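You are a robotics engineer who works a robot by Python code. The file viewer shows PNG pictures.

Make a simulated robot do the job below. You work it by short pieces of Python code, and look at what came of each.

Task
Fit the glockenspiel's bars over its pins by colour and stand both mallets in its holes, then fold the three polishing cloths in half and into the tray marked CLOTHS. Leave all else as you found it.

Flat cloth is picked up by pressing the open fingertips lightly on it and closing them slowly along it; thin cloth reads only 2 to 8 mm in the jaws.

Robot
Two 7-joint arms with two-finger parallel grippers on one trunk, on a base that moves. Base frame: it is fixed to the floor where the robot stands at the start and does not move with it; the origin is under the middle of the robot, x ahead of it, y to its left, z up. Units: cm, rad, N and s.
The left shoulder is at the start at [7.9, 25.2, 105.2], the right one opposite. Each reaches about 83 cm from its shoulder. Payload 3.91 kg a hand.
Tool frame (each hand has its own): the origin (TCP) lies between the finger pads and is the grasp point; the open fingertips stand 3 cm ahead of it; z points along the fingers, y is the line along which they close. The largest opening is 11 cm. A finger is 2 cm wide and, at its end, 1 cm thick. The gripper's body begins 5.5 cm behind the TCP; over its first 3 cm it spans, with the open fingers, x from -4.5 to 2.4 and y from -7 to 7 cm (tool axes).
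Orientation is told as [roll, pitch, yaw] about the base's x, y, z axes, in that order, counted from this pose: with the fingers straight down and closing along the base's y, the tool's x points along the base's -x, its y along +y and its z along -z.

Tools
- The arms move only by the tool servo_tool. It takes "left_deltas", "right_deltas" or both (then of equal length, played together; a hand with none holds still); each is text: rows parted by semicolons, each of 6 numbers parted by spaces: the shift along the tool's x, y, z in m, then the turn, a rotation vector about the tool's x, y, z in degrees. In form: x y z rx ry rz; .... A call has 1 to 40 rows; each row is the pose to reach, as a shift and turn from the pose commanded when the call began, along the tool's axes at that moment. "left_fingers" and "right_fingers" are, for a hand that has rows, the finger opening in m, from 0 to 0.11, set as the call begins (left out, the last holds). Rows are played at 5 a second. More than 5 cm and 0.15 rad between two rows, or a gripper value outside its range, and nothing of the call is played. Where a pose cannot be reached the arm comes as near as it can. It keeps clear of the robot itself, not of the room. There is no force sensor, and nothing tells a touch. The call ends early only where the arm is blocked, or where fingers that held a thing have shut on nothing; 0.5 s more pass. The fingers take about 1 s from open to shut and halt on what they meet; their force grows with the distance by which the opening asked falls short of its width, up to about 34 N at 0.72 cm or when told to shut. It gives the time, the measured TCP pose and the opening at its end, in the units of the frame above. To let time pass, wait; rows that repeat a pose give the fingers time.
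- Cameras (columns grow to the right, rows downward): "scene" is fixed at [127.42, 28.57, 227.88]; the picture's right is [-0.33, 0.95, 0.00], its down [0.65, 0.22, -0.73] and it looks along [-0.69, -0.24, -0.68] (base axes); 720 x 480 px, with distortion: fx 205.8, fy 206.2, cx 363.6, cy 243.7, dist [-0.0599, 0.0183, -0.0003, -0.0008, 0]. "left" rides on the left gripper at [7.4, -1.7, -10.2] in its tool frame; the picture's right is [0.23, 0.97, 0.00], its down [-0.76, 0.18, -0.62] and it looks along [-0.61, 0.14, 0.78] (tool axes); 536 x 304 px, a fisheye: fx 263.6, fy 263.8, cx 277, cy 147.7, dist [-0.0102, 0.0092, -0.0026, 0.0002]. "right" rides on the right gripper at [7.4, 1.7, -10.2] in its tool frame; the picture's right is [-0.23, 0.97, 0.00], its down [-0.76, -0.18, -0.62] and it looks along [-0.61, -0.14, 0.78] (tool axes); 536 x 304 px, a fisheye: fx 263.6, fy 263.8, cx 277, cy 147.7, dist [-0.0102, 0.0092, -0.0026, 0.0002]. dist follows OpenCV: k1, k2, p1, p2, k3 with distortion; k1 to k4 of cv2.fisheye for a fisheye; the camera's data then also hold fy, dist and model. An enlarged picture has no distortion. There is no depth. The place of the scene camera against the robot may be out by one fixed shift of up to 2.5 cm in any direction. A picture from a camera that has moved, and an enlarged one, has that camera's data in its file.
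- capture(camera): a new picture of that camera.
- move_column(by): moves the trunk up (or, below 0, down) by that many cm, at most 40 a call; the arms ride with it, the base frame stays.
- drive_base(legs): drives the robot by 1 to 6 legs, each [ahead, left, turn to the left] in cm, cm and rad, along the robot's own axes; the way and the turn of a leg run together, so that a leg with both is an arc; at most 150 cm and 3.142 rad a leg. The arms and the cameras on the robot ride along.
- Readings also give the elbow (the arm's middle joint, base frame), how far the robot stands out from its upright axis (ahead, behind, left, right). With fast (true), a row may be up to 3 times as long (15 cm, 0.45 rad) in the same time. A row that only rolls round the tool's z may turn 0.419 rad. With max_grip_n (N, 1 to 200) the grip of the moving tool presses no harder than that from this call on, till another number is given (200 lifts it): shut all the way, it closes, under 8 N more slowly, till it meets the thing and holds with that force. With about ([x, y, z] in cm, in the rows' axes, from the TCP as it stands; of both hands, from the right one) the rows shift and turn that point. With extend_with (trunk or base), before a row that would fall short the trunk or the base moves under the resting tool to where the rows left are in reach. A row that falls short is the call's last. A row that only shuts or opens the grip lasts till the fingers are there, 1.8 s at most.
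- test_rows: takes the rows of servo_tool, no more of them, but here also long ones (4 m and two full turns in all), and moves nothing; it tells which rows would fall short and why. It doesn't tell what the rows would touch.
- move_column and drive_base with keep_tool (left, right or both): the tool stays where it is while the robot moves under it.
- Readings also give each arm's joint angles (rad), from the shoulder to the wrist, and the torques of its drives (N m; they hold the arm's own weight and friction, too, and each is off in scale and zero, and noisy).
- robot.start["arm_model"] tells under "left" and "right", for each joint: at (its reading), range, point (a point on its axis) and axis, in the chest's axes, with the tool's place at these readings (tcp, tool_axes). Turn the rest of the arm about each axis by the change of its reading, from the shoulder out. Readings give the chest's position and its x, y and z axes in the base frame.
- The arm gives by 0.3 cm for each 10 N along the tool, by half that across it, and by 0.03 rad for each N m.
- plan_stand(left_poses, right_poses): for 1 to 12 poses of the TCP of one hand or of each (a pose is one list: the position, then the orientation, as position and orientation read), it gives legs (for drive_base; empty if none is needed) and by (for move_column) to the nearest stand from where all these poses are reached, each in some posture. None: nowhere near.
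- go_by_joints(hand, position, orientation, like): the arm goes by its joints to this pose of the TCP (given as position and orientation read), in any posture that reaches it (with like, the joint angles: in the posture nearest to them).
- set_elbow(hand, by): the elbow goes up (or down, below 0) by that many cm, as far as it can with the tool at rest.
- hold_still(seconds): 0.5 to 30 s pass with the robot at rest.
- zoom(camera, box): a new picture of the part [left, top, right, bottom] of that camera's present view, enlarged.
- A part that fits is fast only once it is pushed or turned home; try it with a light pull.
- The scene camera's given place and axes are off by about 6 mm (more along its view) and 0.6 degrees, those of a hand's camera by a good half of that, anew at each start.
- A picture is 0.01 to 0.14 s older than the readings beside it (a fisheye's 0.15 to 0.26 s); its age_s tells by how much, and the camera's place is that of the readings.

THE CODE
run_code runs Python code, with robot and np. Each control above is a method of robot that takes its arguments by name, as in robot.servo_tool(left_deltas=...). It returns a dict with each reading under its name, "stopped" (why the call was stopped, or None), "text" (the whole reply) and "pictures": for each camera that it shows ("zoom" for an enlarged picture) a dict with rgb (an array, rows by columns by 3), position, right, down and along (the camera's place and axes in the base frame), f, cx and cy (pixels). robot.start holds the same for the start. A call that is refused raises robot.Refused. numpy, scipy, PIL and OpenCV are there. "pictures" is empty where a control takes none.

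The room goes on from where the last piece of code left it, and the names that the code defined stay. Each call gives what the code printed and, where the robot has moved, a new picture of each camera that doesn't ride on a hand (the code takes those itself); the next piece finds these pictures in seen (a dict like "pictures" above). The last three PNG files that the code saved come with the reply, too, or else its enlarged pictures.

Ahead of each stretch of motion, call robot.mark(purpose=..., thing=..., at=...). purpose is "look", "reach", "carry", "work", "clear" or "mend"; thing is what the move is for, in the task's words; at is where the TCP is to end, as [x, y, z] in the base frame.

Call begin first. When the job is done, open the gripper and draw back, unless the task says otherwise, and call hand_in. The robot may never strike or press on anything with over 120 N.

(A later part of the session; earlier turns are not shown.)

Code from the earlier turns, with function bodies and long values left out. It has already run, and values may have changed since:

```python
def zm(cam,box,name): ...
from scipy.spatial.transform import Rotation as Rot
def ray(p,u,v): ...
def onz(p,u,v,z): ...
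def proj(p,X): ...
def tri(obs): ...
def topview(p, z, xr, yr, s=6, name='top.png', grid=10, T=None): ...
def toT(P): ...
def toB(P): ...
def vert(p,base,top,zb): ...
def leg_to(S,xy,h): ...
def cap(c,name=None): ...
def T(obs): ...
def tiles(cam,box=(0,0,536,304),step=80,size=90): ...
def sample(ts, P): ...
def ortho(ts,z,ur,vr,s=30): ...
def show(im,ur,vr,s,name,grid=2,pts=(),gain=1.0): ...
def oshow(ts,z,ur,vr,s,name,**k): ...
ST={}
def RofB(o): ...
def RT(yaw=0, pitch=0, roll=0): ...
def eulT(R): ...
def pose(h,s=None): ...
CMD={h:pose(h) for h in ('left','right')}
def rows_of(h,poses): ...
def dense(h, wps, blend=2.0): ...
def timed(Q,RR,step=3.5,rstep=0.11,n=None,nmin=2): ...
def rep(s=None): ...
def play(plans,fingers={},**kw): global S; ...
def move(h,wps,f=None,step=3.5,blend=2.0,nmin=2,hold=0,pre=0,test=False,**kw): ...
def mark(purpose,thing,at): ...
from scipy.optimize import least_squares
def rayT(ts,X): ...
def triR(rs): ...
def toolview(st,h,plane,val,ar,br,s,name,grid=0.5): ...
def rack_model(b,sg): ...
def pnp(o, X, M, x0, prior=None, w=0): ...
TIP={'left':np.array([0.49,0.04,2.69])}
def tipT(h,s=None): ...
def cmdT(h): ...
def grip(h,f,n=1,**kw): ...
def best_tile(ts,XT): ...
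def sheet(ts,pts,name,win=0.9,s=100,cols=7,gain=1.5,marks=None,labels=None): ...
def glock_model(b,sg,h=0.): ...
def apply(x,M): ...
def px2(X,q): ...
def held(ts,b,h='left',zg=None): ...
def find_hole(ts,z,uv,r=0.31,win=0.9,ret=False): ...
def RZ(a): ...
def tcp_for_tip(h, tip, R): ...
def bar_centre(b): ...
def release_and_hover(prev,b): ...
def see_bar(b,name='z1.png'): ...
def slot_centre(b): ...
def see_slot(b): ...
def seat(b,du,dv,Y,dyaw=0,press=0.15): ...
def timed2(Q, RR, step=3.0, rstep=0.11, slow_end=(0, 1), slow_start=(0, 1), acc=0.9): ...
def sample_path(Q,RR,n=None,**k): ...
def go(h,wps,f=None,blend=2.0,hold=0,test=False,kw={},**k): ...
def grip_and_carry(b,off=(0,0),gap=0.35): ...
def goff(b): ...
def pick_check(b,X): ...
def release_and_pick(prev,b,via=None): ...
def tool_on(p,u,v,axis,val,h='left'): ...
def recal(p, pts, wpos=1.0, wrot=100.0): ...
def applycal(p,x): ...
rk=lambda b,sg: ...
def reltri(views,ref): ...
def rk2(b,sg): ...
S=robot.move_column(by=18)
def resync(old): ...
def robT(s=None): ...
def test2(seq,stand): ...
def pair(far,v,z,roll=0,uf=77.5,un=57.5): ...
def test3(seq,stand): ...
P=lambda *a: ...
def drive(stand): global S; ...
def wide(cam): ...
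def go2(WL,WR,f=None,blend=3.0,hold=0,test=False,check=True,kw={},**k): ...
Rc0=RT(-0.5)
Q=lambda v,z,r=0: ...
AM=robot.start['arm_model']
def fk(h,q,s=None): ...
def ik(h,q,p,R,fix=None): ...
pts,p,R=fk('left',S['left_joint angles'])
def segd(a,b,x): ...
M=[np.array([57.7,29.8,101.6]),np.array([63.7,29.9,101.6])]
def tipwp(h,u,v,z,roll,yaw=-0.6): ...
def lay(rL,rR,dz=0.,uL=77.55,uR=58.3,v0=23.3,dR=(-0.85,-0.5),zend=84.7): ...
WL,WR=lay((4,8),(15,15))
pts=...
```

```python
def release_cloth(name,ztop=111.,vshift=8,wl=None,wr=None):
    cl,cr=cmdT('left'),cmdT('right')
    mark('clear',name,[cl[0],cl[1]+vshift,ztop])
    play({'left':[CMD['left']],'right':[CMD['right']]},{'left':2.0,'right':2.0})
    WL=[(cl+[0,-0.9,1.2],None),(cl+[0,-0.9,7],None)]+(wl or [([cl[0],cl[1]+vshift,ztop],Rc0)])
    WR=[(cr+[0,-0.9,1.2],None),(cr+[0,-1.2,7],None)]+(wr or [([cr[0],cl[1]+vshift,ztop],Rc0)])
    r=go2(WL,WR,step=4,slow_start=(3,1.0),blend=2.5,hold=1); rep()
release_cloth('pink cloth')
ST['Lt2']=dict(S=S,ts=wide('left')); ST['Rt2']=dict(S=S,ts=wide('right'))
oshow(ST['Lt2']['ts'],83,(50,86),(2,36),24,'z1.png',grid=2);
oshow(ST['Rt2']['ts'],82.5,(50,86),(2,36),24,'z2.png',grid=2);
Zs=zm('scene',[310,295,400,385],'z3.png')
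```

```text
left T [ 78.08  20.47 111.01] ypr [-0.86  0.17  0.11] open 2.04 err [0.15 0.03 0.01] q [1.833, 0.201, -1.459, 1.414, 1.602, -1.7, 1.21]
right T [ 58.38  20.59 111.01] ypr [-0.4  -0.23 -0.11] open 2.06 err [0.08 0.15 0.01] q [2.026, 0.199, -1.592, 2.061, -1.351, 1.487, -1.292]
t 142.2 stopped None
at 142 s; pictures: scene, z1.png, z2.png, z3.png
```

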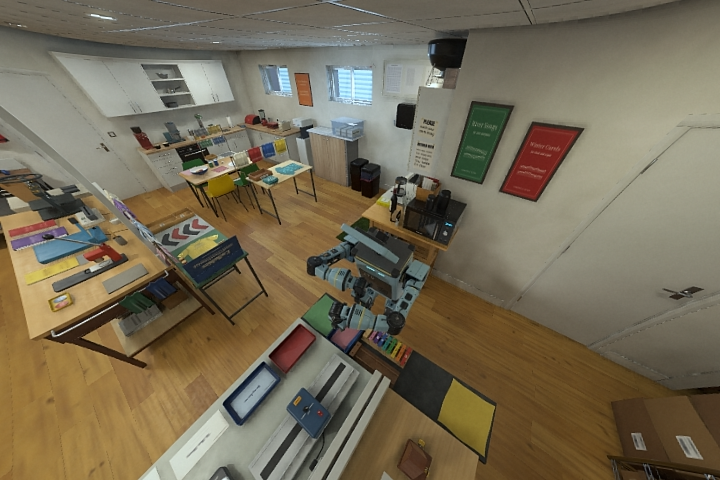

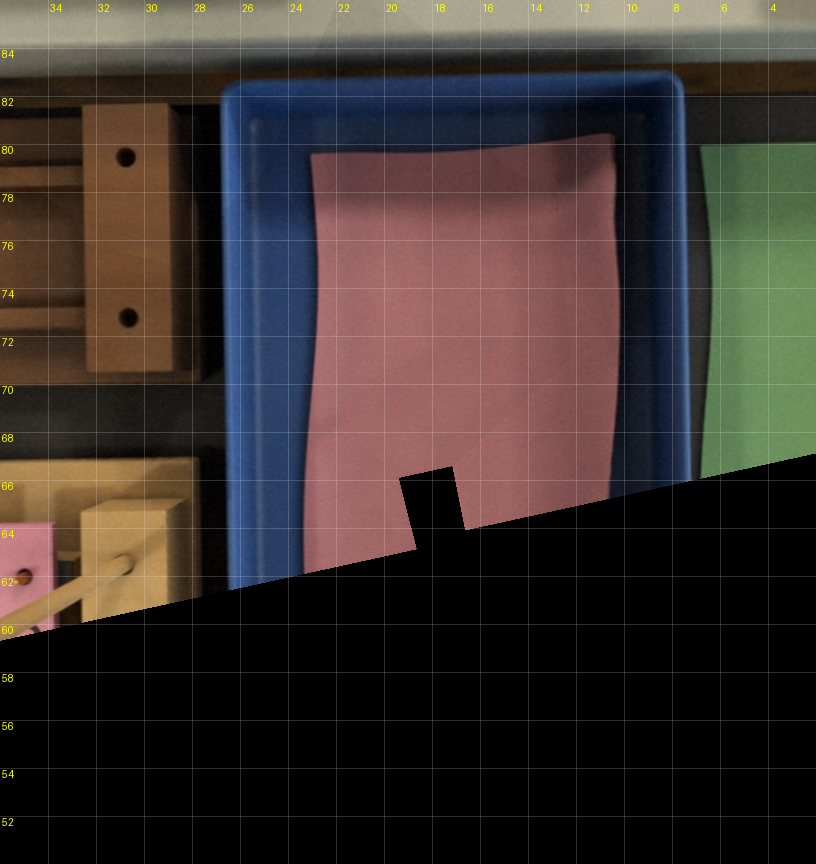

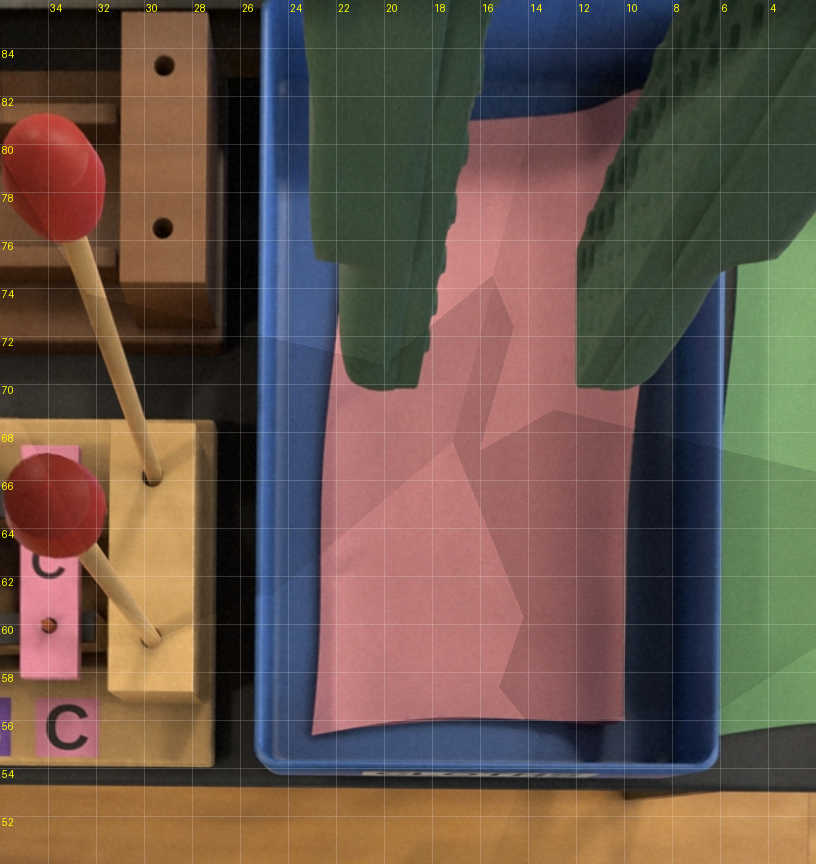

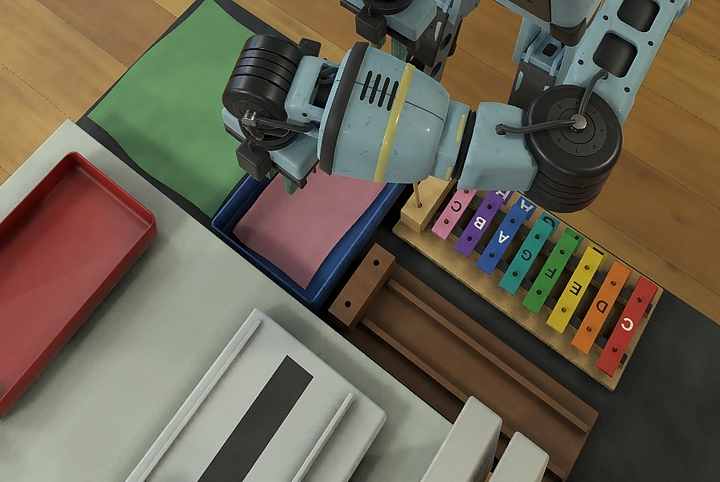

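```python
mark('reach','yellow cloth',[77.9,101.5,85.4])
drive((30.2,101.5,0.2))
ST['Ly']=dict(S=S,ts=wide('left')); ST['Ry']=dict(S=S,ts=wide('right'))
oshow(ST['Ly']['ts'],82.75,(62,86),(84,120),28,'z1.png',grid=2);
oshow(ST['Ry']['ts'],82.1,(50,74),(84,120),28,'z2.png',grid=2);
print(tipT('left'),tipT('right'))
```

```text
STOPPED t: 153.5
left_position: [103.4, 72.62, 110.96]
left_orientation: [0.002, 0.003, -0.302]
left_opening: 2.04
left_joint angles: [1.831, 0.201, -1.459, 1.415, 1.602, -1.7, 1.21]
left_joint torques: [19.54, 0.08, 7.97, 0.77, -0.03, 0.1, -0.29]
left_elbow: [98.6, 102.8, 126.01]
right_position: [84.59, 78.29, 110.99]
right_orientation: [0.0, -0.003, -0.293]
right_opening: 2.06
right_joint angles: [2.026, 0.201, -1.592, 2.061, -1.351, 1.485, -1.292]
right_joint torques: [14.83, 0.44, 6.69, -1.27, 0.13, 0.04, 0.01]
right_elbow: [81.2, 47.71, 131.99]
trunk travel left (down, up): [-49.4, 2.1]
robot x, y, heading: [56.58, 84.97, -0.292]
stands out: [53.0, 28.0, 35.0, 35.0]
chest position: [56.72, 85.21, 124.52]
chest axes: [[0.9361, -0.2811, -0.2113], [0.2876, 0.9578, 0.0], [0.2024, -0.0608, 0.9774]]
stopped in leg 1: the robot was blocked (the scanner: something stands in the base's way); the commanded pose is now the measured one
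stand (array([30.6 , 97.39]), np.float64(-0.5156620156177414))
left T [ 79.01  98.6  110.96] ypr [-1.09  0.17  0.11] open 2.04 err [0.15 0.03 0.01] q [1.831, 0.201, -1.459, 1.415, 1.602, -1.7, 1.21]
right T [ 59.36  98.8  110.99] ypr [-0.57 -0.17  0.  ] open 2.06 err [0.09 0.15 0.01] q [2.026, 0.201, -1.592, 2.061, -1.351, 1.485, -1.292]
t 153.5 stopped stopped in leg 1: the robot was blocked (the scanner: something stands in the base's way); the commanded pose is now the measured one
[ 78.51  98.66 108.27] [ 59.27  98.28 108.17]
at 154 s; pictures: scene, z1.png, z2.png
```

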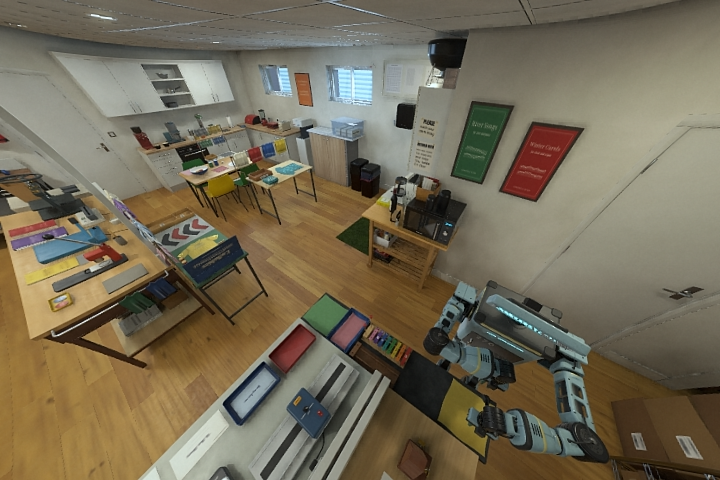

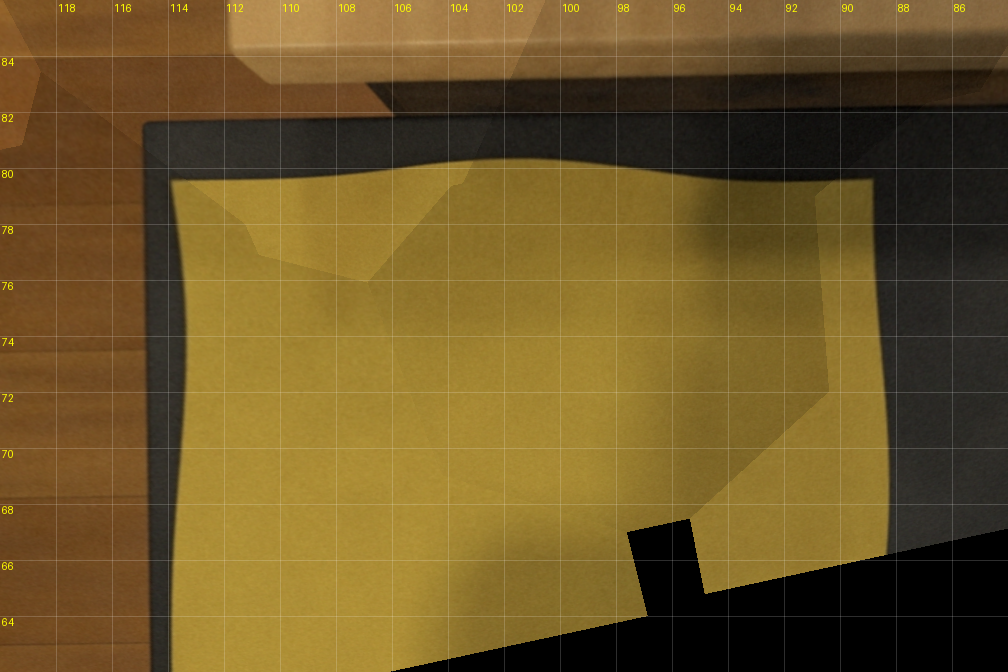

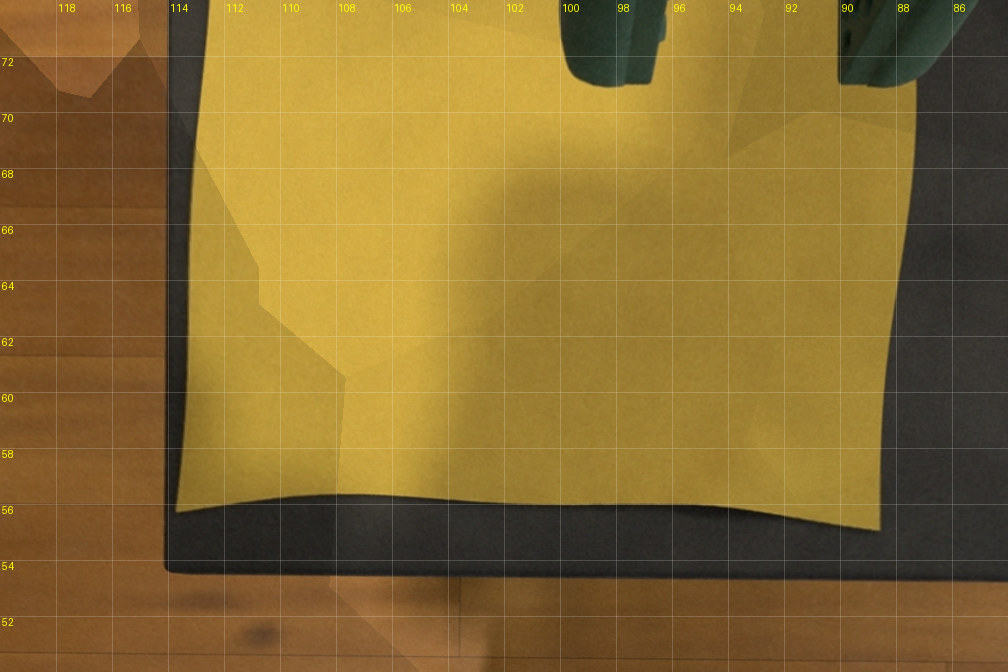

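```python
Zs=zm('scene',[400,270,640,470],'z1.png')
b=zm('right',[120,0,536,40],'z2.png')
a=cap('left','z3.png')
```

```text
at 154 s; pictures: z1.png, z2.png, z3.png
```

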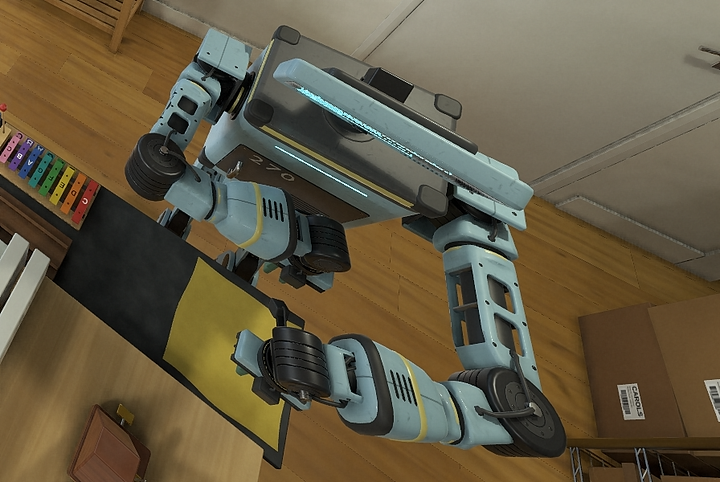

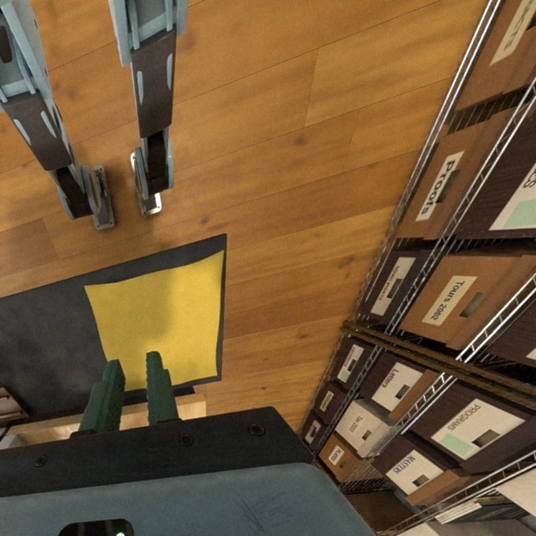

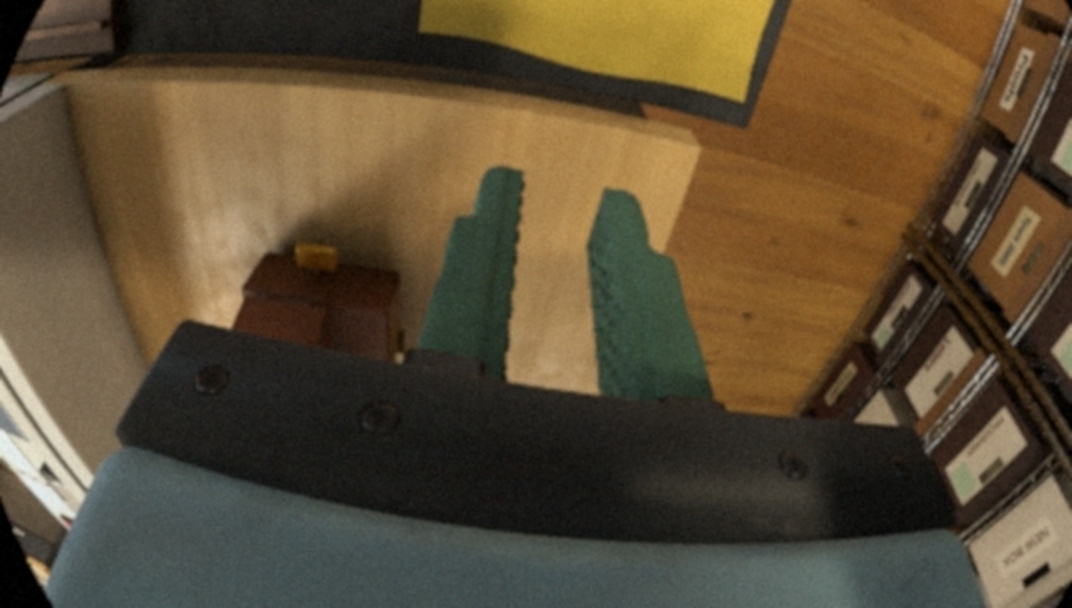

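```python
def tipw(h,tip,R): return (np.array(tip,float)-toT(R@TIP[h])-[0.06,0.05,0],R)
def press_on(name,tl,tr,via=None):
    wl=tipw('left',tl,Rc0); wr=tipw('right',tr,Rc0)
    mark('reach',name,wl[0])
    WL=[(wl[0]+[0,0,6],Rc0),wl]; WR=[(wr[0]+[0,0,6],Rc0),wr]
    if via: WL=[via[0]]+WL; WR=[via[1]]+WR
    r=go2(WL,WR,f=5.2,step=4,blend=4,slow_end=(0.8,0.4),hold=2); rep()
    print(tipT('left'),tipT('right'))
    return r
def look_cloth(v,zl=82.75,zr=82.2):
    a=tiles('left',(40,0,520,200),step=110,size=130); b=tiles('right',(20,0,500,200),step=110,size=130)
    v=round(v)
    oshow(a,zl,(68,84),(v-15,v+15),34,'z1.png',grid=1); oshow(b,zr,(51,67),(v-15,v+15),34,'z2.png',grid=1)
    print(tipT('left'),tipT('right'))
press_on('yellow cloth',[77.7,101.3,82.68],[58.8,101.1,82.16]); look_cloth(101)
```

```text
left T [ 78.21 101.3   85.48] ypr [-0.8   0.17  0.29] open 5.23 err [0.08 0.09 0.11] q [1.454, 0.23, -1.688, 1.335, 1.295, -1.321, 1.154]
right T [ 59.04 101.65  85.14] ypr [-0.46 -0.29 -0.29] open 5.25 err [0.2  0.08 0.16] q [1.6, 0.021, -2.026, 1.812, -1.885, 1.187, -1.244]
t 156.6 stopped None
[ 77.72 101.36  82.79] [ 58.95 101.12  82.32]
[ 77.72 101.36  82.79] [ 58.95 101.12  82.32]
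at 157 s; pictures: scene, z1.png, z2.png
```

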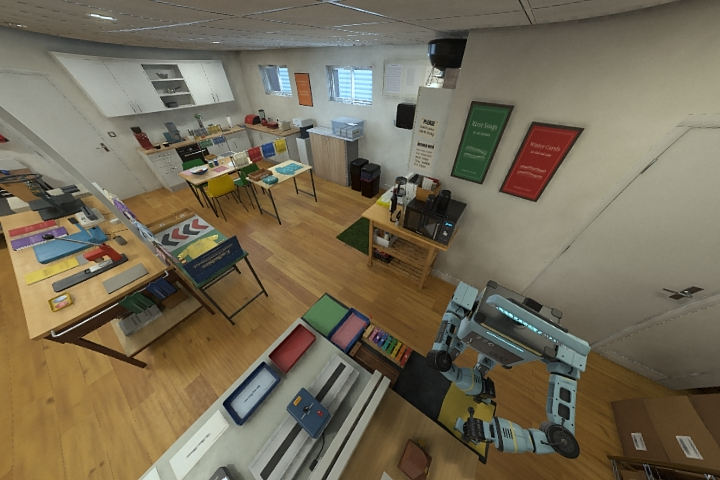

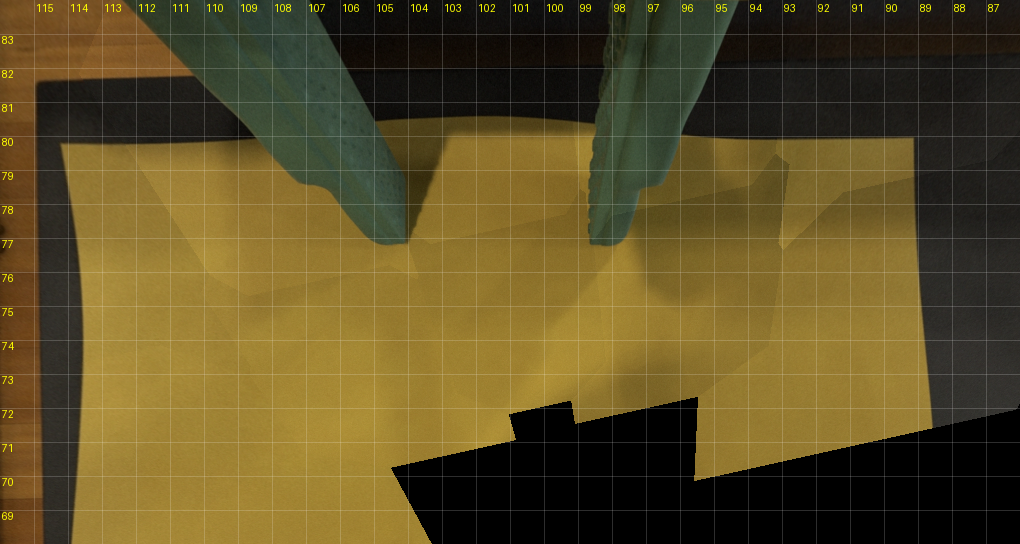

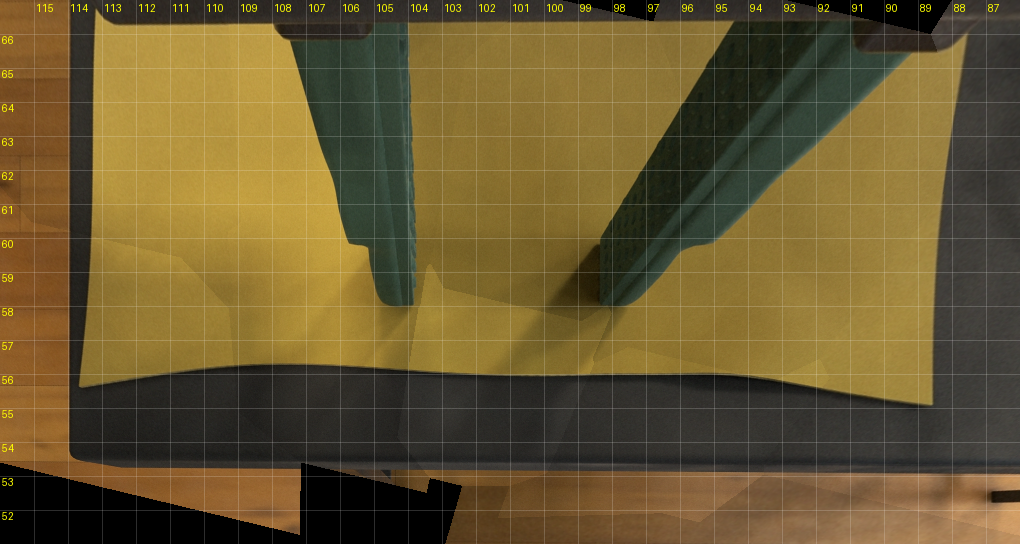

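```python
def pinch(name):
    mark('work',name,cmdT('left'))
    play({'left':[CMD['left']]*17,'right':[CMD['right']]*17},{'left':0,'right':0},max_grip_n=7); print(S['left_opening'],S['right_opening'])
    play({'left':[CMD['left']],'right':[CMD['right']]},{'left':0,'right':0},max_grip_n=25); rep()
pinch('yellow cloth'); look_cloth(101)
```

```text
0.27 0.25
left T [ 78.22 101.25  85.53] ypr [-0.86  0.29  0.23] open 0.25 err [0.09 0.04 0.16] q [1.452, 0.229, -1.682, 1.333, 1.295, -1.325, 1.15]
right T [ 59.07 101.64  85.13] ypr [-0.4  -0.52 -0.17] open 0.23 err [0.22 0.07 0.15] q [1.6, 0.021, -2.026, 1.813, -1.888, 1.187, -1.244]
t 164.5 stopped None
[ 77.72 101.31  82.84] [ 58.99 101.11  82.31]
at 164 s; pictures: scene, z1.png, z2.png
```

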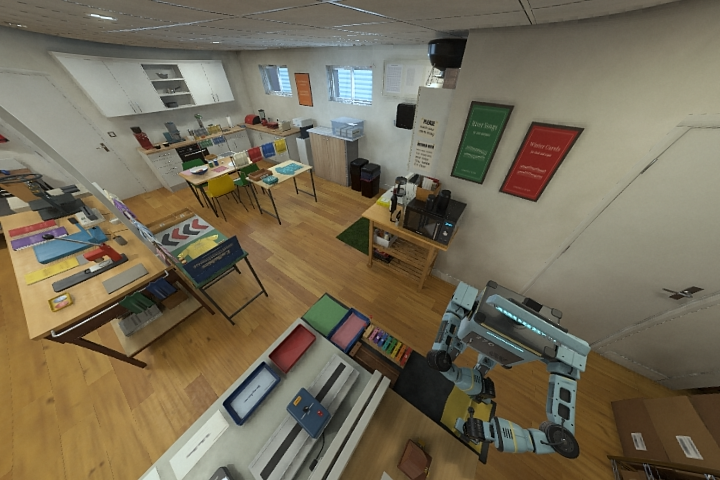

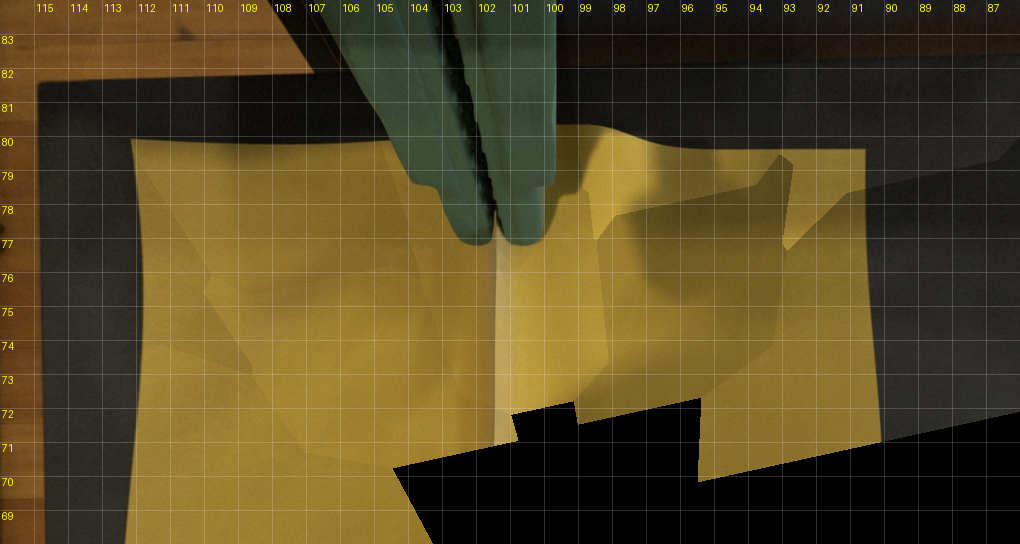

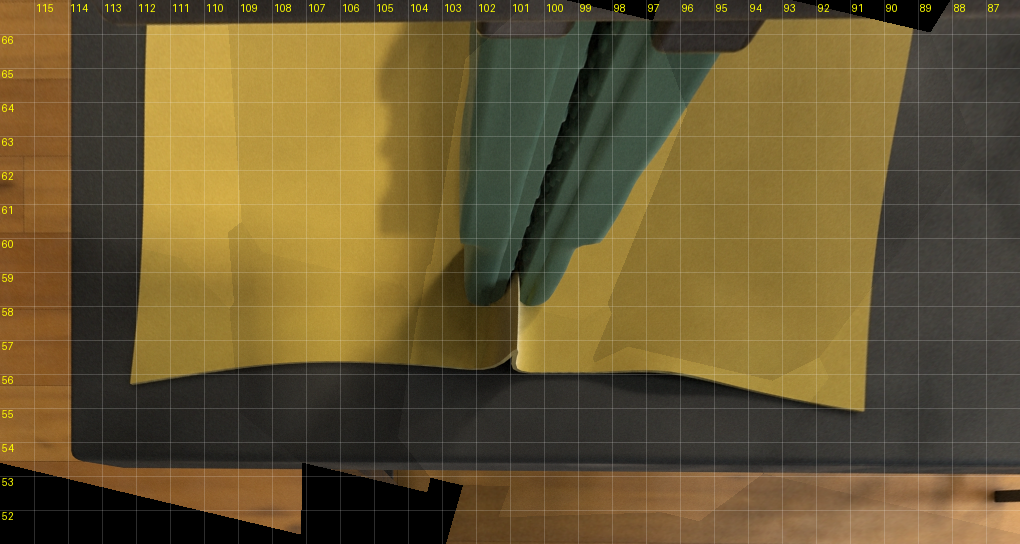

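```python
cl,cr=cmdT('left'),cmdT('right')
mark('work','yellow cloth',cl+[0,0,34])
go2([(cl+[0,0,34],None)],[(cr+[0,0,33.9],None)],step=3.4,slow_start=(3,1.2),hold=1); rep()
a=zm('left',[190,0,370,160],'z1.png'); b=zm('right',[180,0,360,160],'z2.png')
WL,WR=lay((8,15),(15,15),uL=77.45,uR=58.6)
seq=[{'left':a,'right':b} for a,b in zip(WL,WR)]+[Q(8,95,15),Q(-5.7,97),Q(-5.7,85.3),Q(-5.7,103),Q(10,103)]
for st in [(30,1.5,0),(30,3,0),(30,5,0),(30,6.5,0),(29,3,0),(29,5,0)]:
    print(st,test3([Q(st[1]+4,119)]+seq,st))
```

```text
left T [ 78.32 101.23 119.34] ypr [-0.92  0.29 -0.11] open 0.25 err [ 0.19  0.02 -0.03] q [1.993, 0.258, -1.443, 1.422, 1.758, -1.778, 1.19]
right T [ 58.9  101.78 118.89] ypr [-0.4  -0.57 -0.17] open 0.23 err [0.06 0.21 0.01] q [2.119, 0.11, -1.44, 1.915, -1.206, 1.616, -1.309]
t 168.1 stopped None
(30, 1.5, 0) every row is in reach
(30, 3, 0) every row is in reach
(30, 5, 0) every row is in reach
(30, 6.5, 0) left hand would fall short: row 9 (row 9: the arm would meet the robot's body; short by 2.9 cm and 0.0 rad; another posture of the arm reaches the last pose; with extend_with the robot looks for a place from which the rows are in reach)
(29, 3, 0) every row is in reach
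(29, 5, 0) left hand would fall short: row 9 (row 9: the arm would meet the robot's body; short by 0.5 cm and 0.0 rad; another posture of the arm reaches the last pose; with extend_with the robot looks for a place from which the rows are in reach)
at 169 s; pictures: scene, z1.png, z2.png
```

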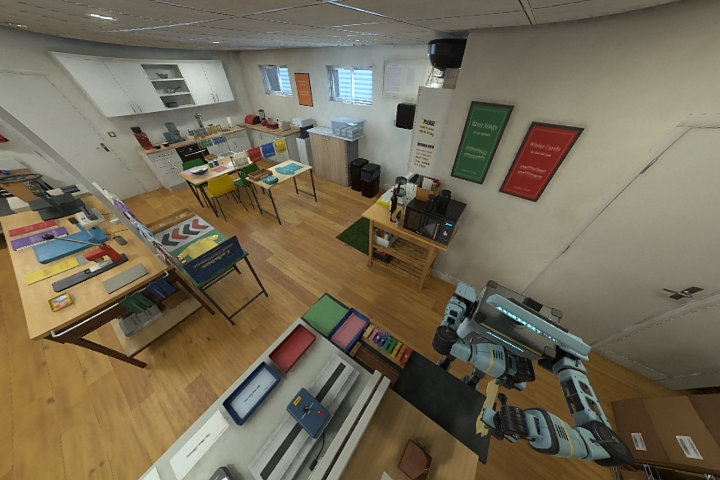

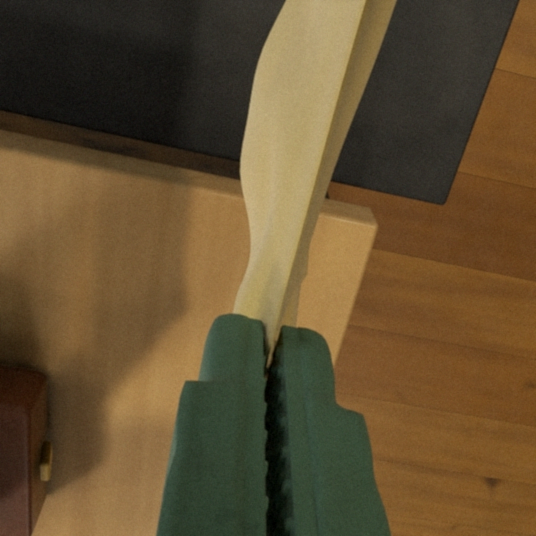

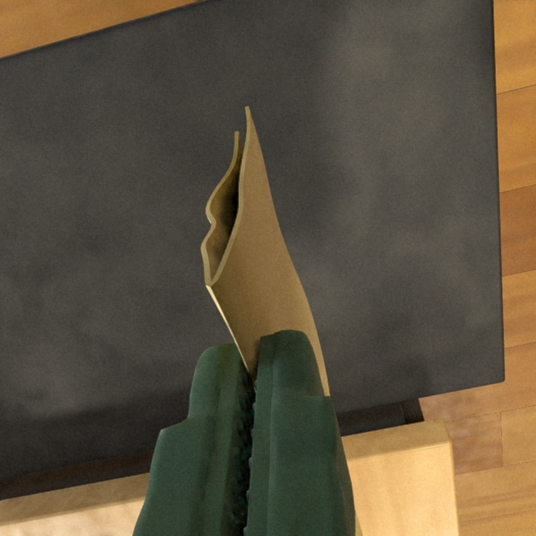

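```python
mark('carry','yellow cloth',[77.5,6,119])
drive((29.5,1.5,0.2))
ST['Lt3']=dict(S=S,ts=wide('left')); ST['Rt3']=dict(S=S,ts=wide('right'))
oshow(ST['Lt3']['ts'],82.9,(60,86),(-22,36),20,'z1.png',grid=2);
oshow(ST['Rt3']['ts'],82.3,(50,86),(-22,36),20,'z2.png',grid=2);
Zs=zm('scene',[300,285,400,385],'z3.png')
print(tipT('left'),tipT('right'))
```

```text
stand (array([30.02,  1.45]), np.float64(1.1459155902616442))
left T [ 77.77   6.27 119.4 ] ypr [ 0.63  0.29 -0.11] open 0.25 err [ 0.19  0.03 -0.03] q [1.995, 0.258, -1.442, 1.422, 1.758, -1.78, 1.19]
right T [ 58.36   6.28 118.88] ypr [ 1.09 -0.57 -0.23] open 0.23 err [0.05 0.21 0.01] q [2.119, 0.11, -1.44, 1.916, -1.208, 1.616, -1.309]
t 177.6 stopped None
[ 77.27   6.3  116.71] [ 58.3    5.74 116.06]
at 179 s; pictures: scene, z1.png, z2.png, z3.png
```

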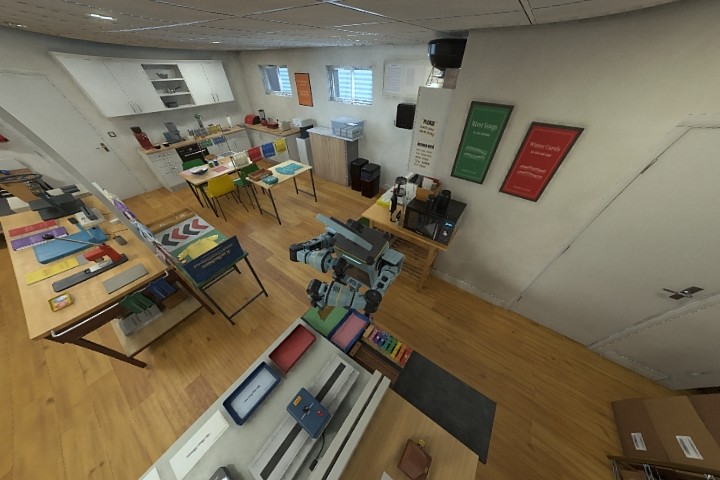

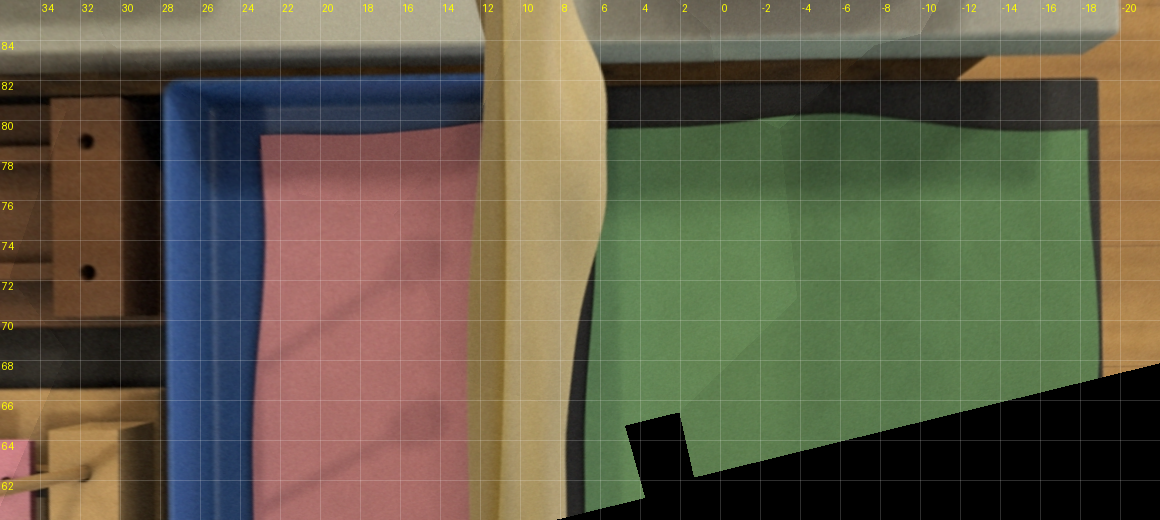

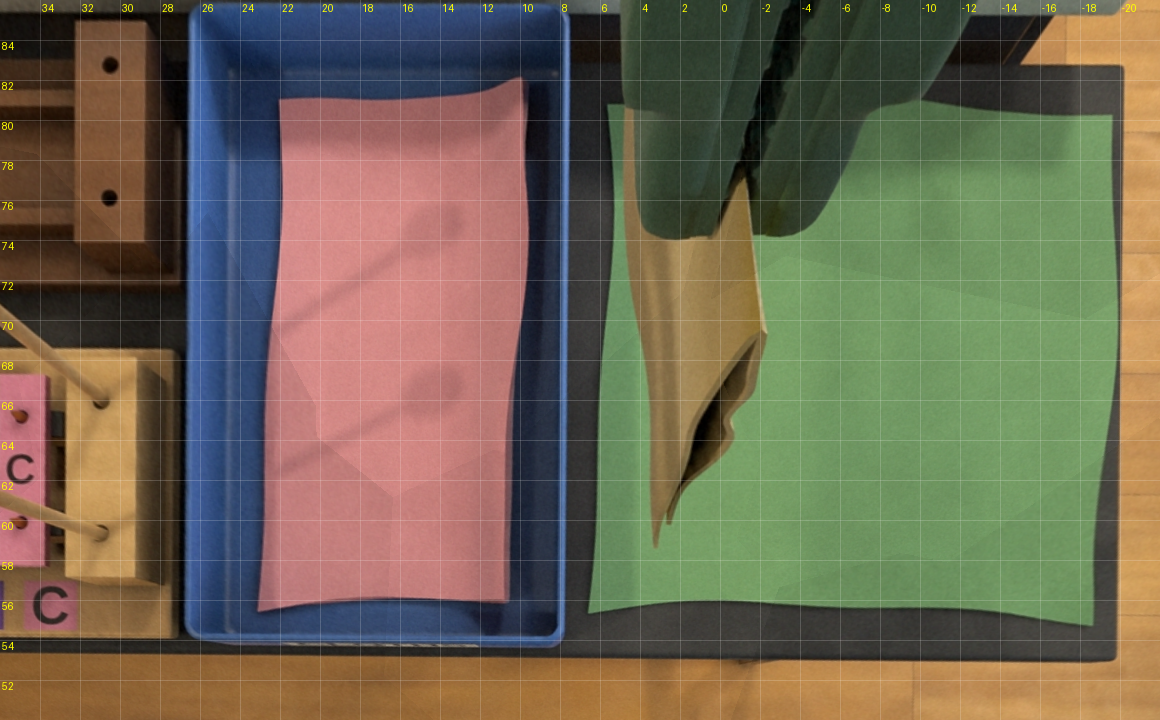

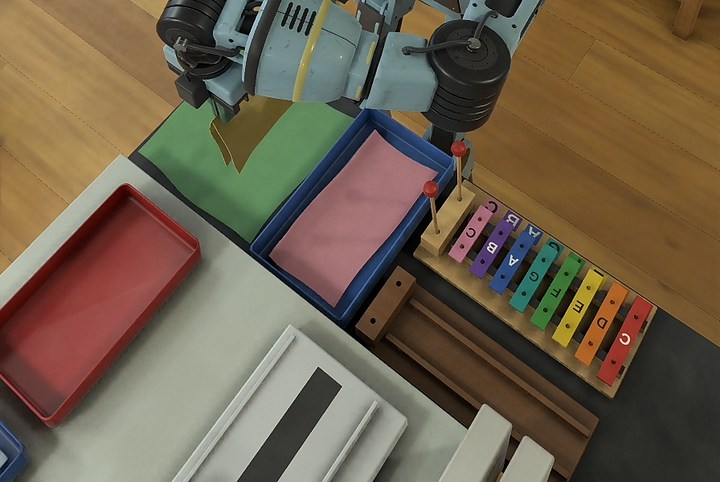

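```python
WL,WR=lay((4,10),(15,15),dz=0.4,uL=77.35,uR=58.45,v0=23.4,dR=(-0.7,-0.5))
WL=[tipwp('left',77.35,21,108,3)]+WL; WR=[tipwp('right',58.45,20.3,107.4,10)]+WR
mark('carry','yellow cloth',WL[-1][0])
r=go2(WL,WR,step=3,slow_end=(18,1.2),blend=3,hold=1); rep(); print(toT(S['left_elbow']),toT(S['right_elbow']))
a=cap('left','z1.png'); b=cap('right','z2.png')
Zs=zm('scene',[310,295,400,385],'z3.png')
```

```text
left T [77.75 12.33 87.72] ypr [-1.09  0.17  9.63] open 0.25 err [ 0.01 -0.12 -0.05] q [1.513, 0.318, -1.724, 1.426, 1.276, -1.457, 1.134]
right T [58.8  12.09 87.43] ypr [-0.52 -0.52 14.9 ] open 0.23 err [ 0.36  0.06 -0.06] q [1.63, -0.003, -2.007, 1.803, -1.951, 0.951, -1.169]
t 185.1 stopped None
[ 62.8   34.72 115.2 ] [ 65.19 -20.42 118.  ]
at 185 s; pictures: scene, z1.png, z2.png, z3.png
```

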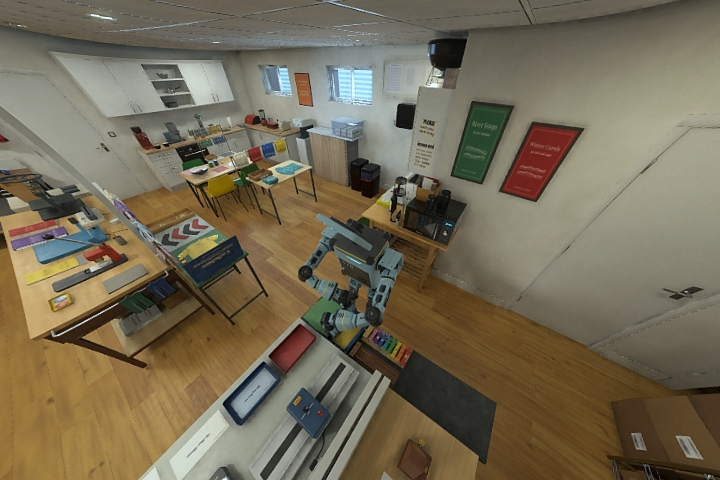

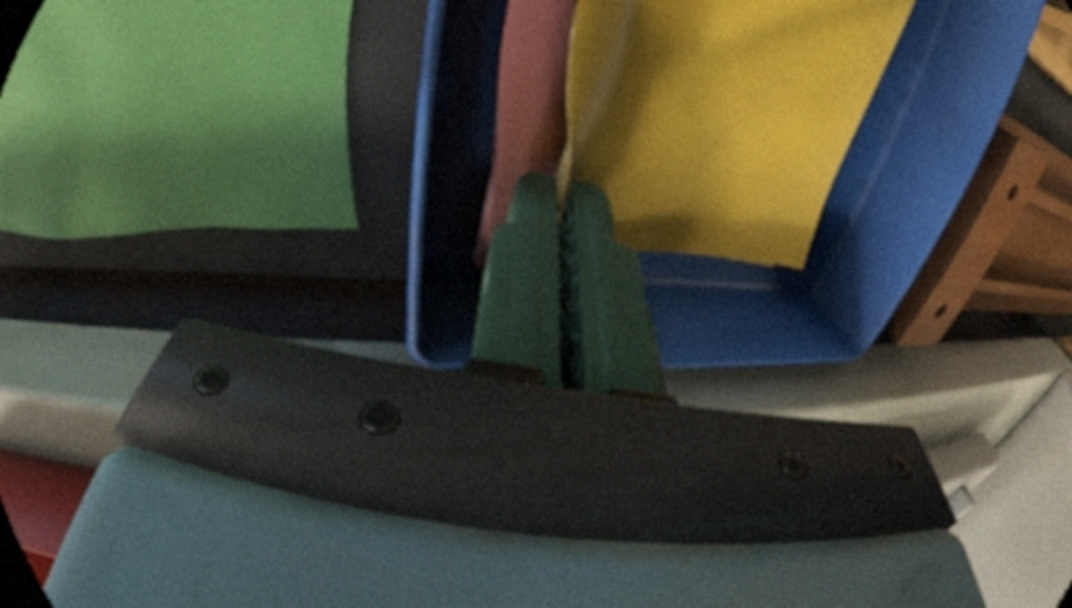

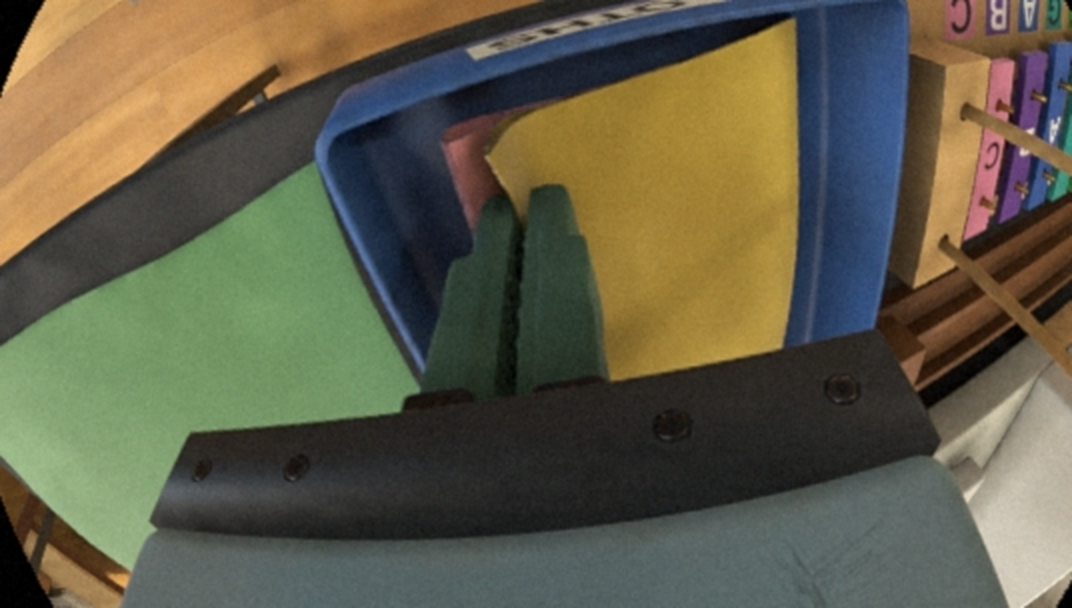

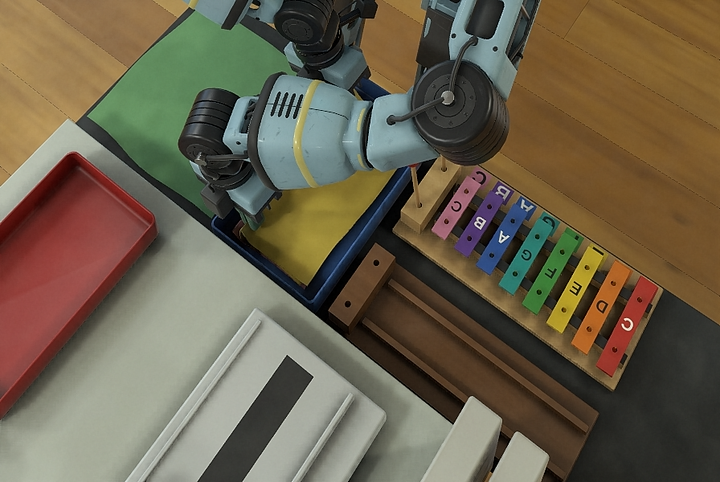

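```python
cl,cr=cmdT('left'),cmdT('right')
mark('clear','yellow cloth',cl+[0,-1,6])
play({'left':[CMD['left']],'right':[CMD['right']]},{'left':2.0,'right':2.0})
go2([(cl+[0,-0.9,1.2],None),(cl+[0,-1.0,5.5],None)],[(cr+[0,-0.9,1.2],None),(cr+[0,-1.2,5.5],None)],step=2,slow_start=(2,1.0),blend=1.5)
cl,cr=cmdT('left'),cmdT('right')
r=press_on('green cloth',[77.75,-5.75,82.66],[58.35,-6.2,82.16],via=((cl+[0,-6,1.5],RT(-0.5,0,6)),(cr+[0,-6,1.5],RT(-0.5,0,9))))
look_cloth(-6)
Zs=zm('scene',[300,285,400,385],'z3.png')
```

```text
left T [78.13 -5.92 85.36] ypr [-0.92  0.11  0.  ] open 5.25 err [-0.05 -0.07  0.01] q [1.417, -0.154, -1.663, 0.911, 1.306, -1.33, 1.079]
right T [58.76 -5.71 85.12] ypr [-0.4  -0.69 -0.4 ] open 5.23 err [0.37 0.02 0.14] q [1.716, 0.307, -2.199, 2.082, -1.993, 1.063, -1.208]
t 190.9 stopped None
[77.64 -5.87 82.67] [58.69 -6.25 82.3 ]
[77.64 -5.87 82.67] [58.69 -6.25 82.3 ]
at 191 s; pictures: scene, z1.png, z2.png, z3.png
```

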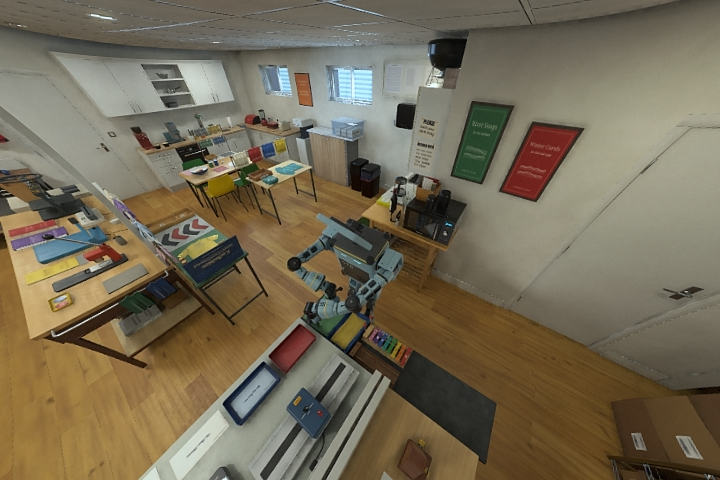

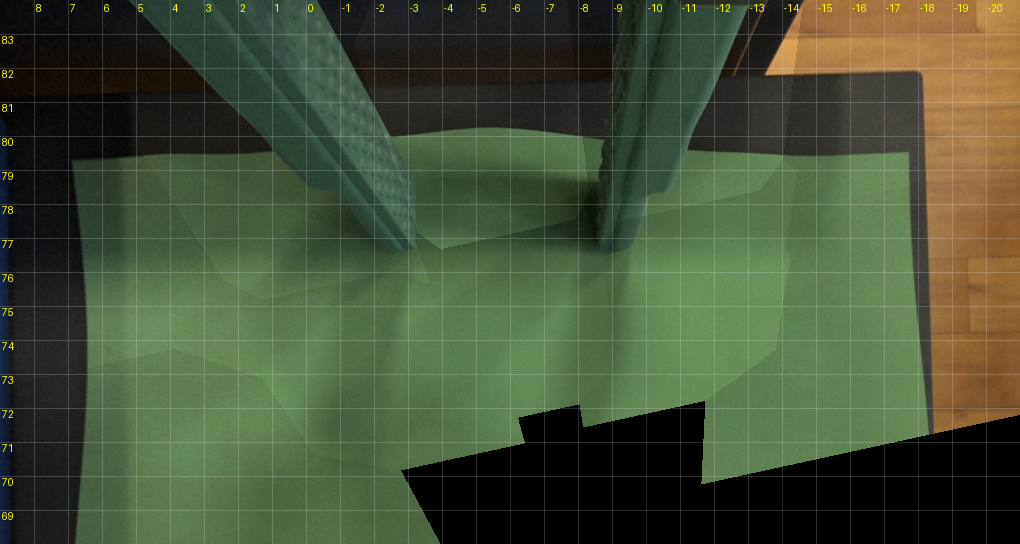

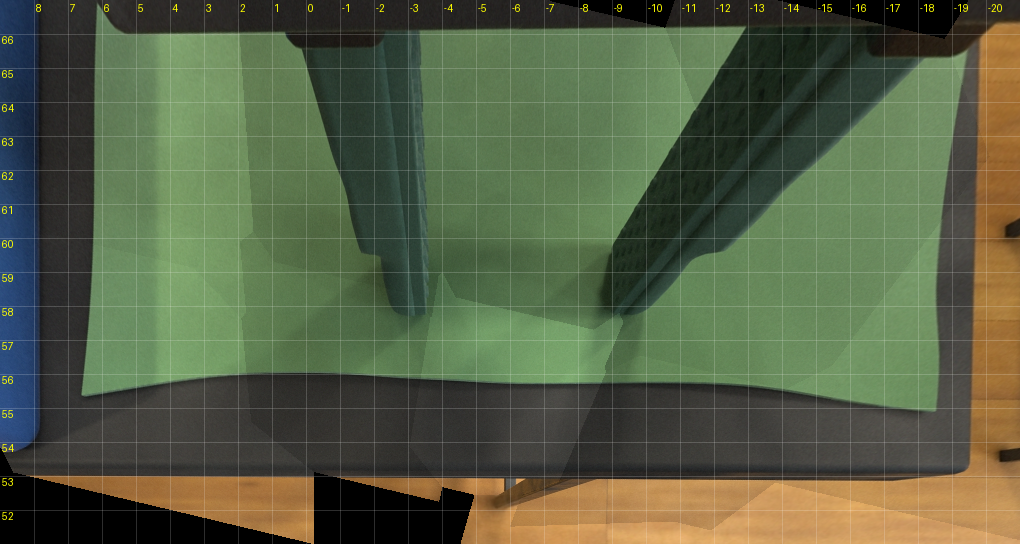

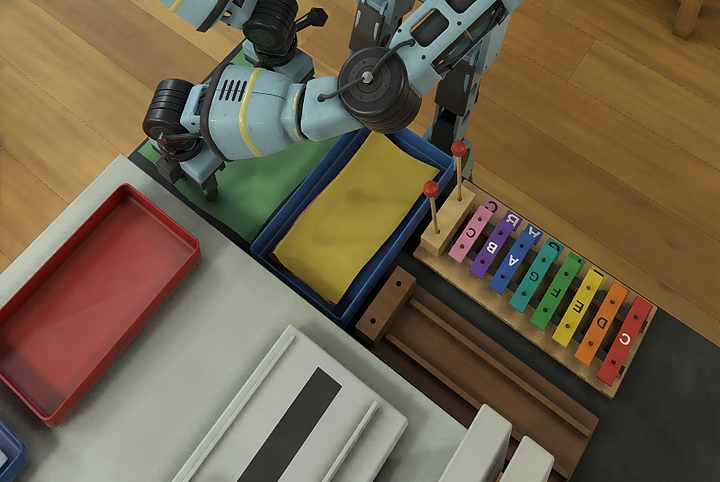

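```python
cl=cmdT('left')
go('left',[(cl+[0,0.33,-0.08],None),(cl+[0,0.33,-0.33],None)],step=0.4,blend=0.1,hold=1); rep()
print(S['left_joint torques'])
if pose('left')[0][2]-CMD['left'][0][2]>0.05:
    pinch('green cloth')
look_cloth(-6,zl=82.5)
```

```text
left T [78.08 -5.7  85.33] ypr [-1.09  0.17 -0.11] open 5.27 err [-0.1  -0.19  0.31] q [1.415, -0.143, -1.662, 0.922, 1.306, -1.328, 1.077]
right T [58.76 -5.71 85.13] ypr [-0.29 -0.8  -0.4 ] open 5.23 err [0.37 0.02 0.15] q [1.716, 0.307, -2.199, 2.082, -1.995, 1.063, -1.208]
t 191.9 stopped None
[15.58, -1.01, 3.65, 1.36, -0.33, -0.19, -0.28]
1.01 0.25
left T [78.12 -5.46 85.33] ypr [-0.97  0.23  0.  ] open 0.25 err [-0.06  0.05  0.31] q [1.414, -0.138, -1.656, 0.925, 1.299, -1.333, 1.077]
right T [58.74 -5.64 85.14] ypr [-0.57 -0.8  -0.23] open 0.23 err [0.35 0.09 0.16] q [1.714, 0.311, -2.197, 2.084, -1.998, 1.063, -1.204]
t 200.1 stopped None
[77.62 -5.41 82.64] [58.68 -6.17 82.32]
at 200 s; pictures: scene, z1.png, z2.png
```

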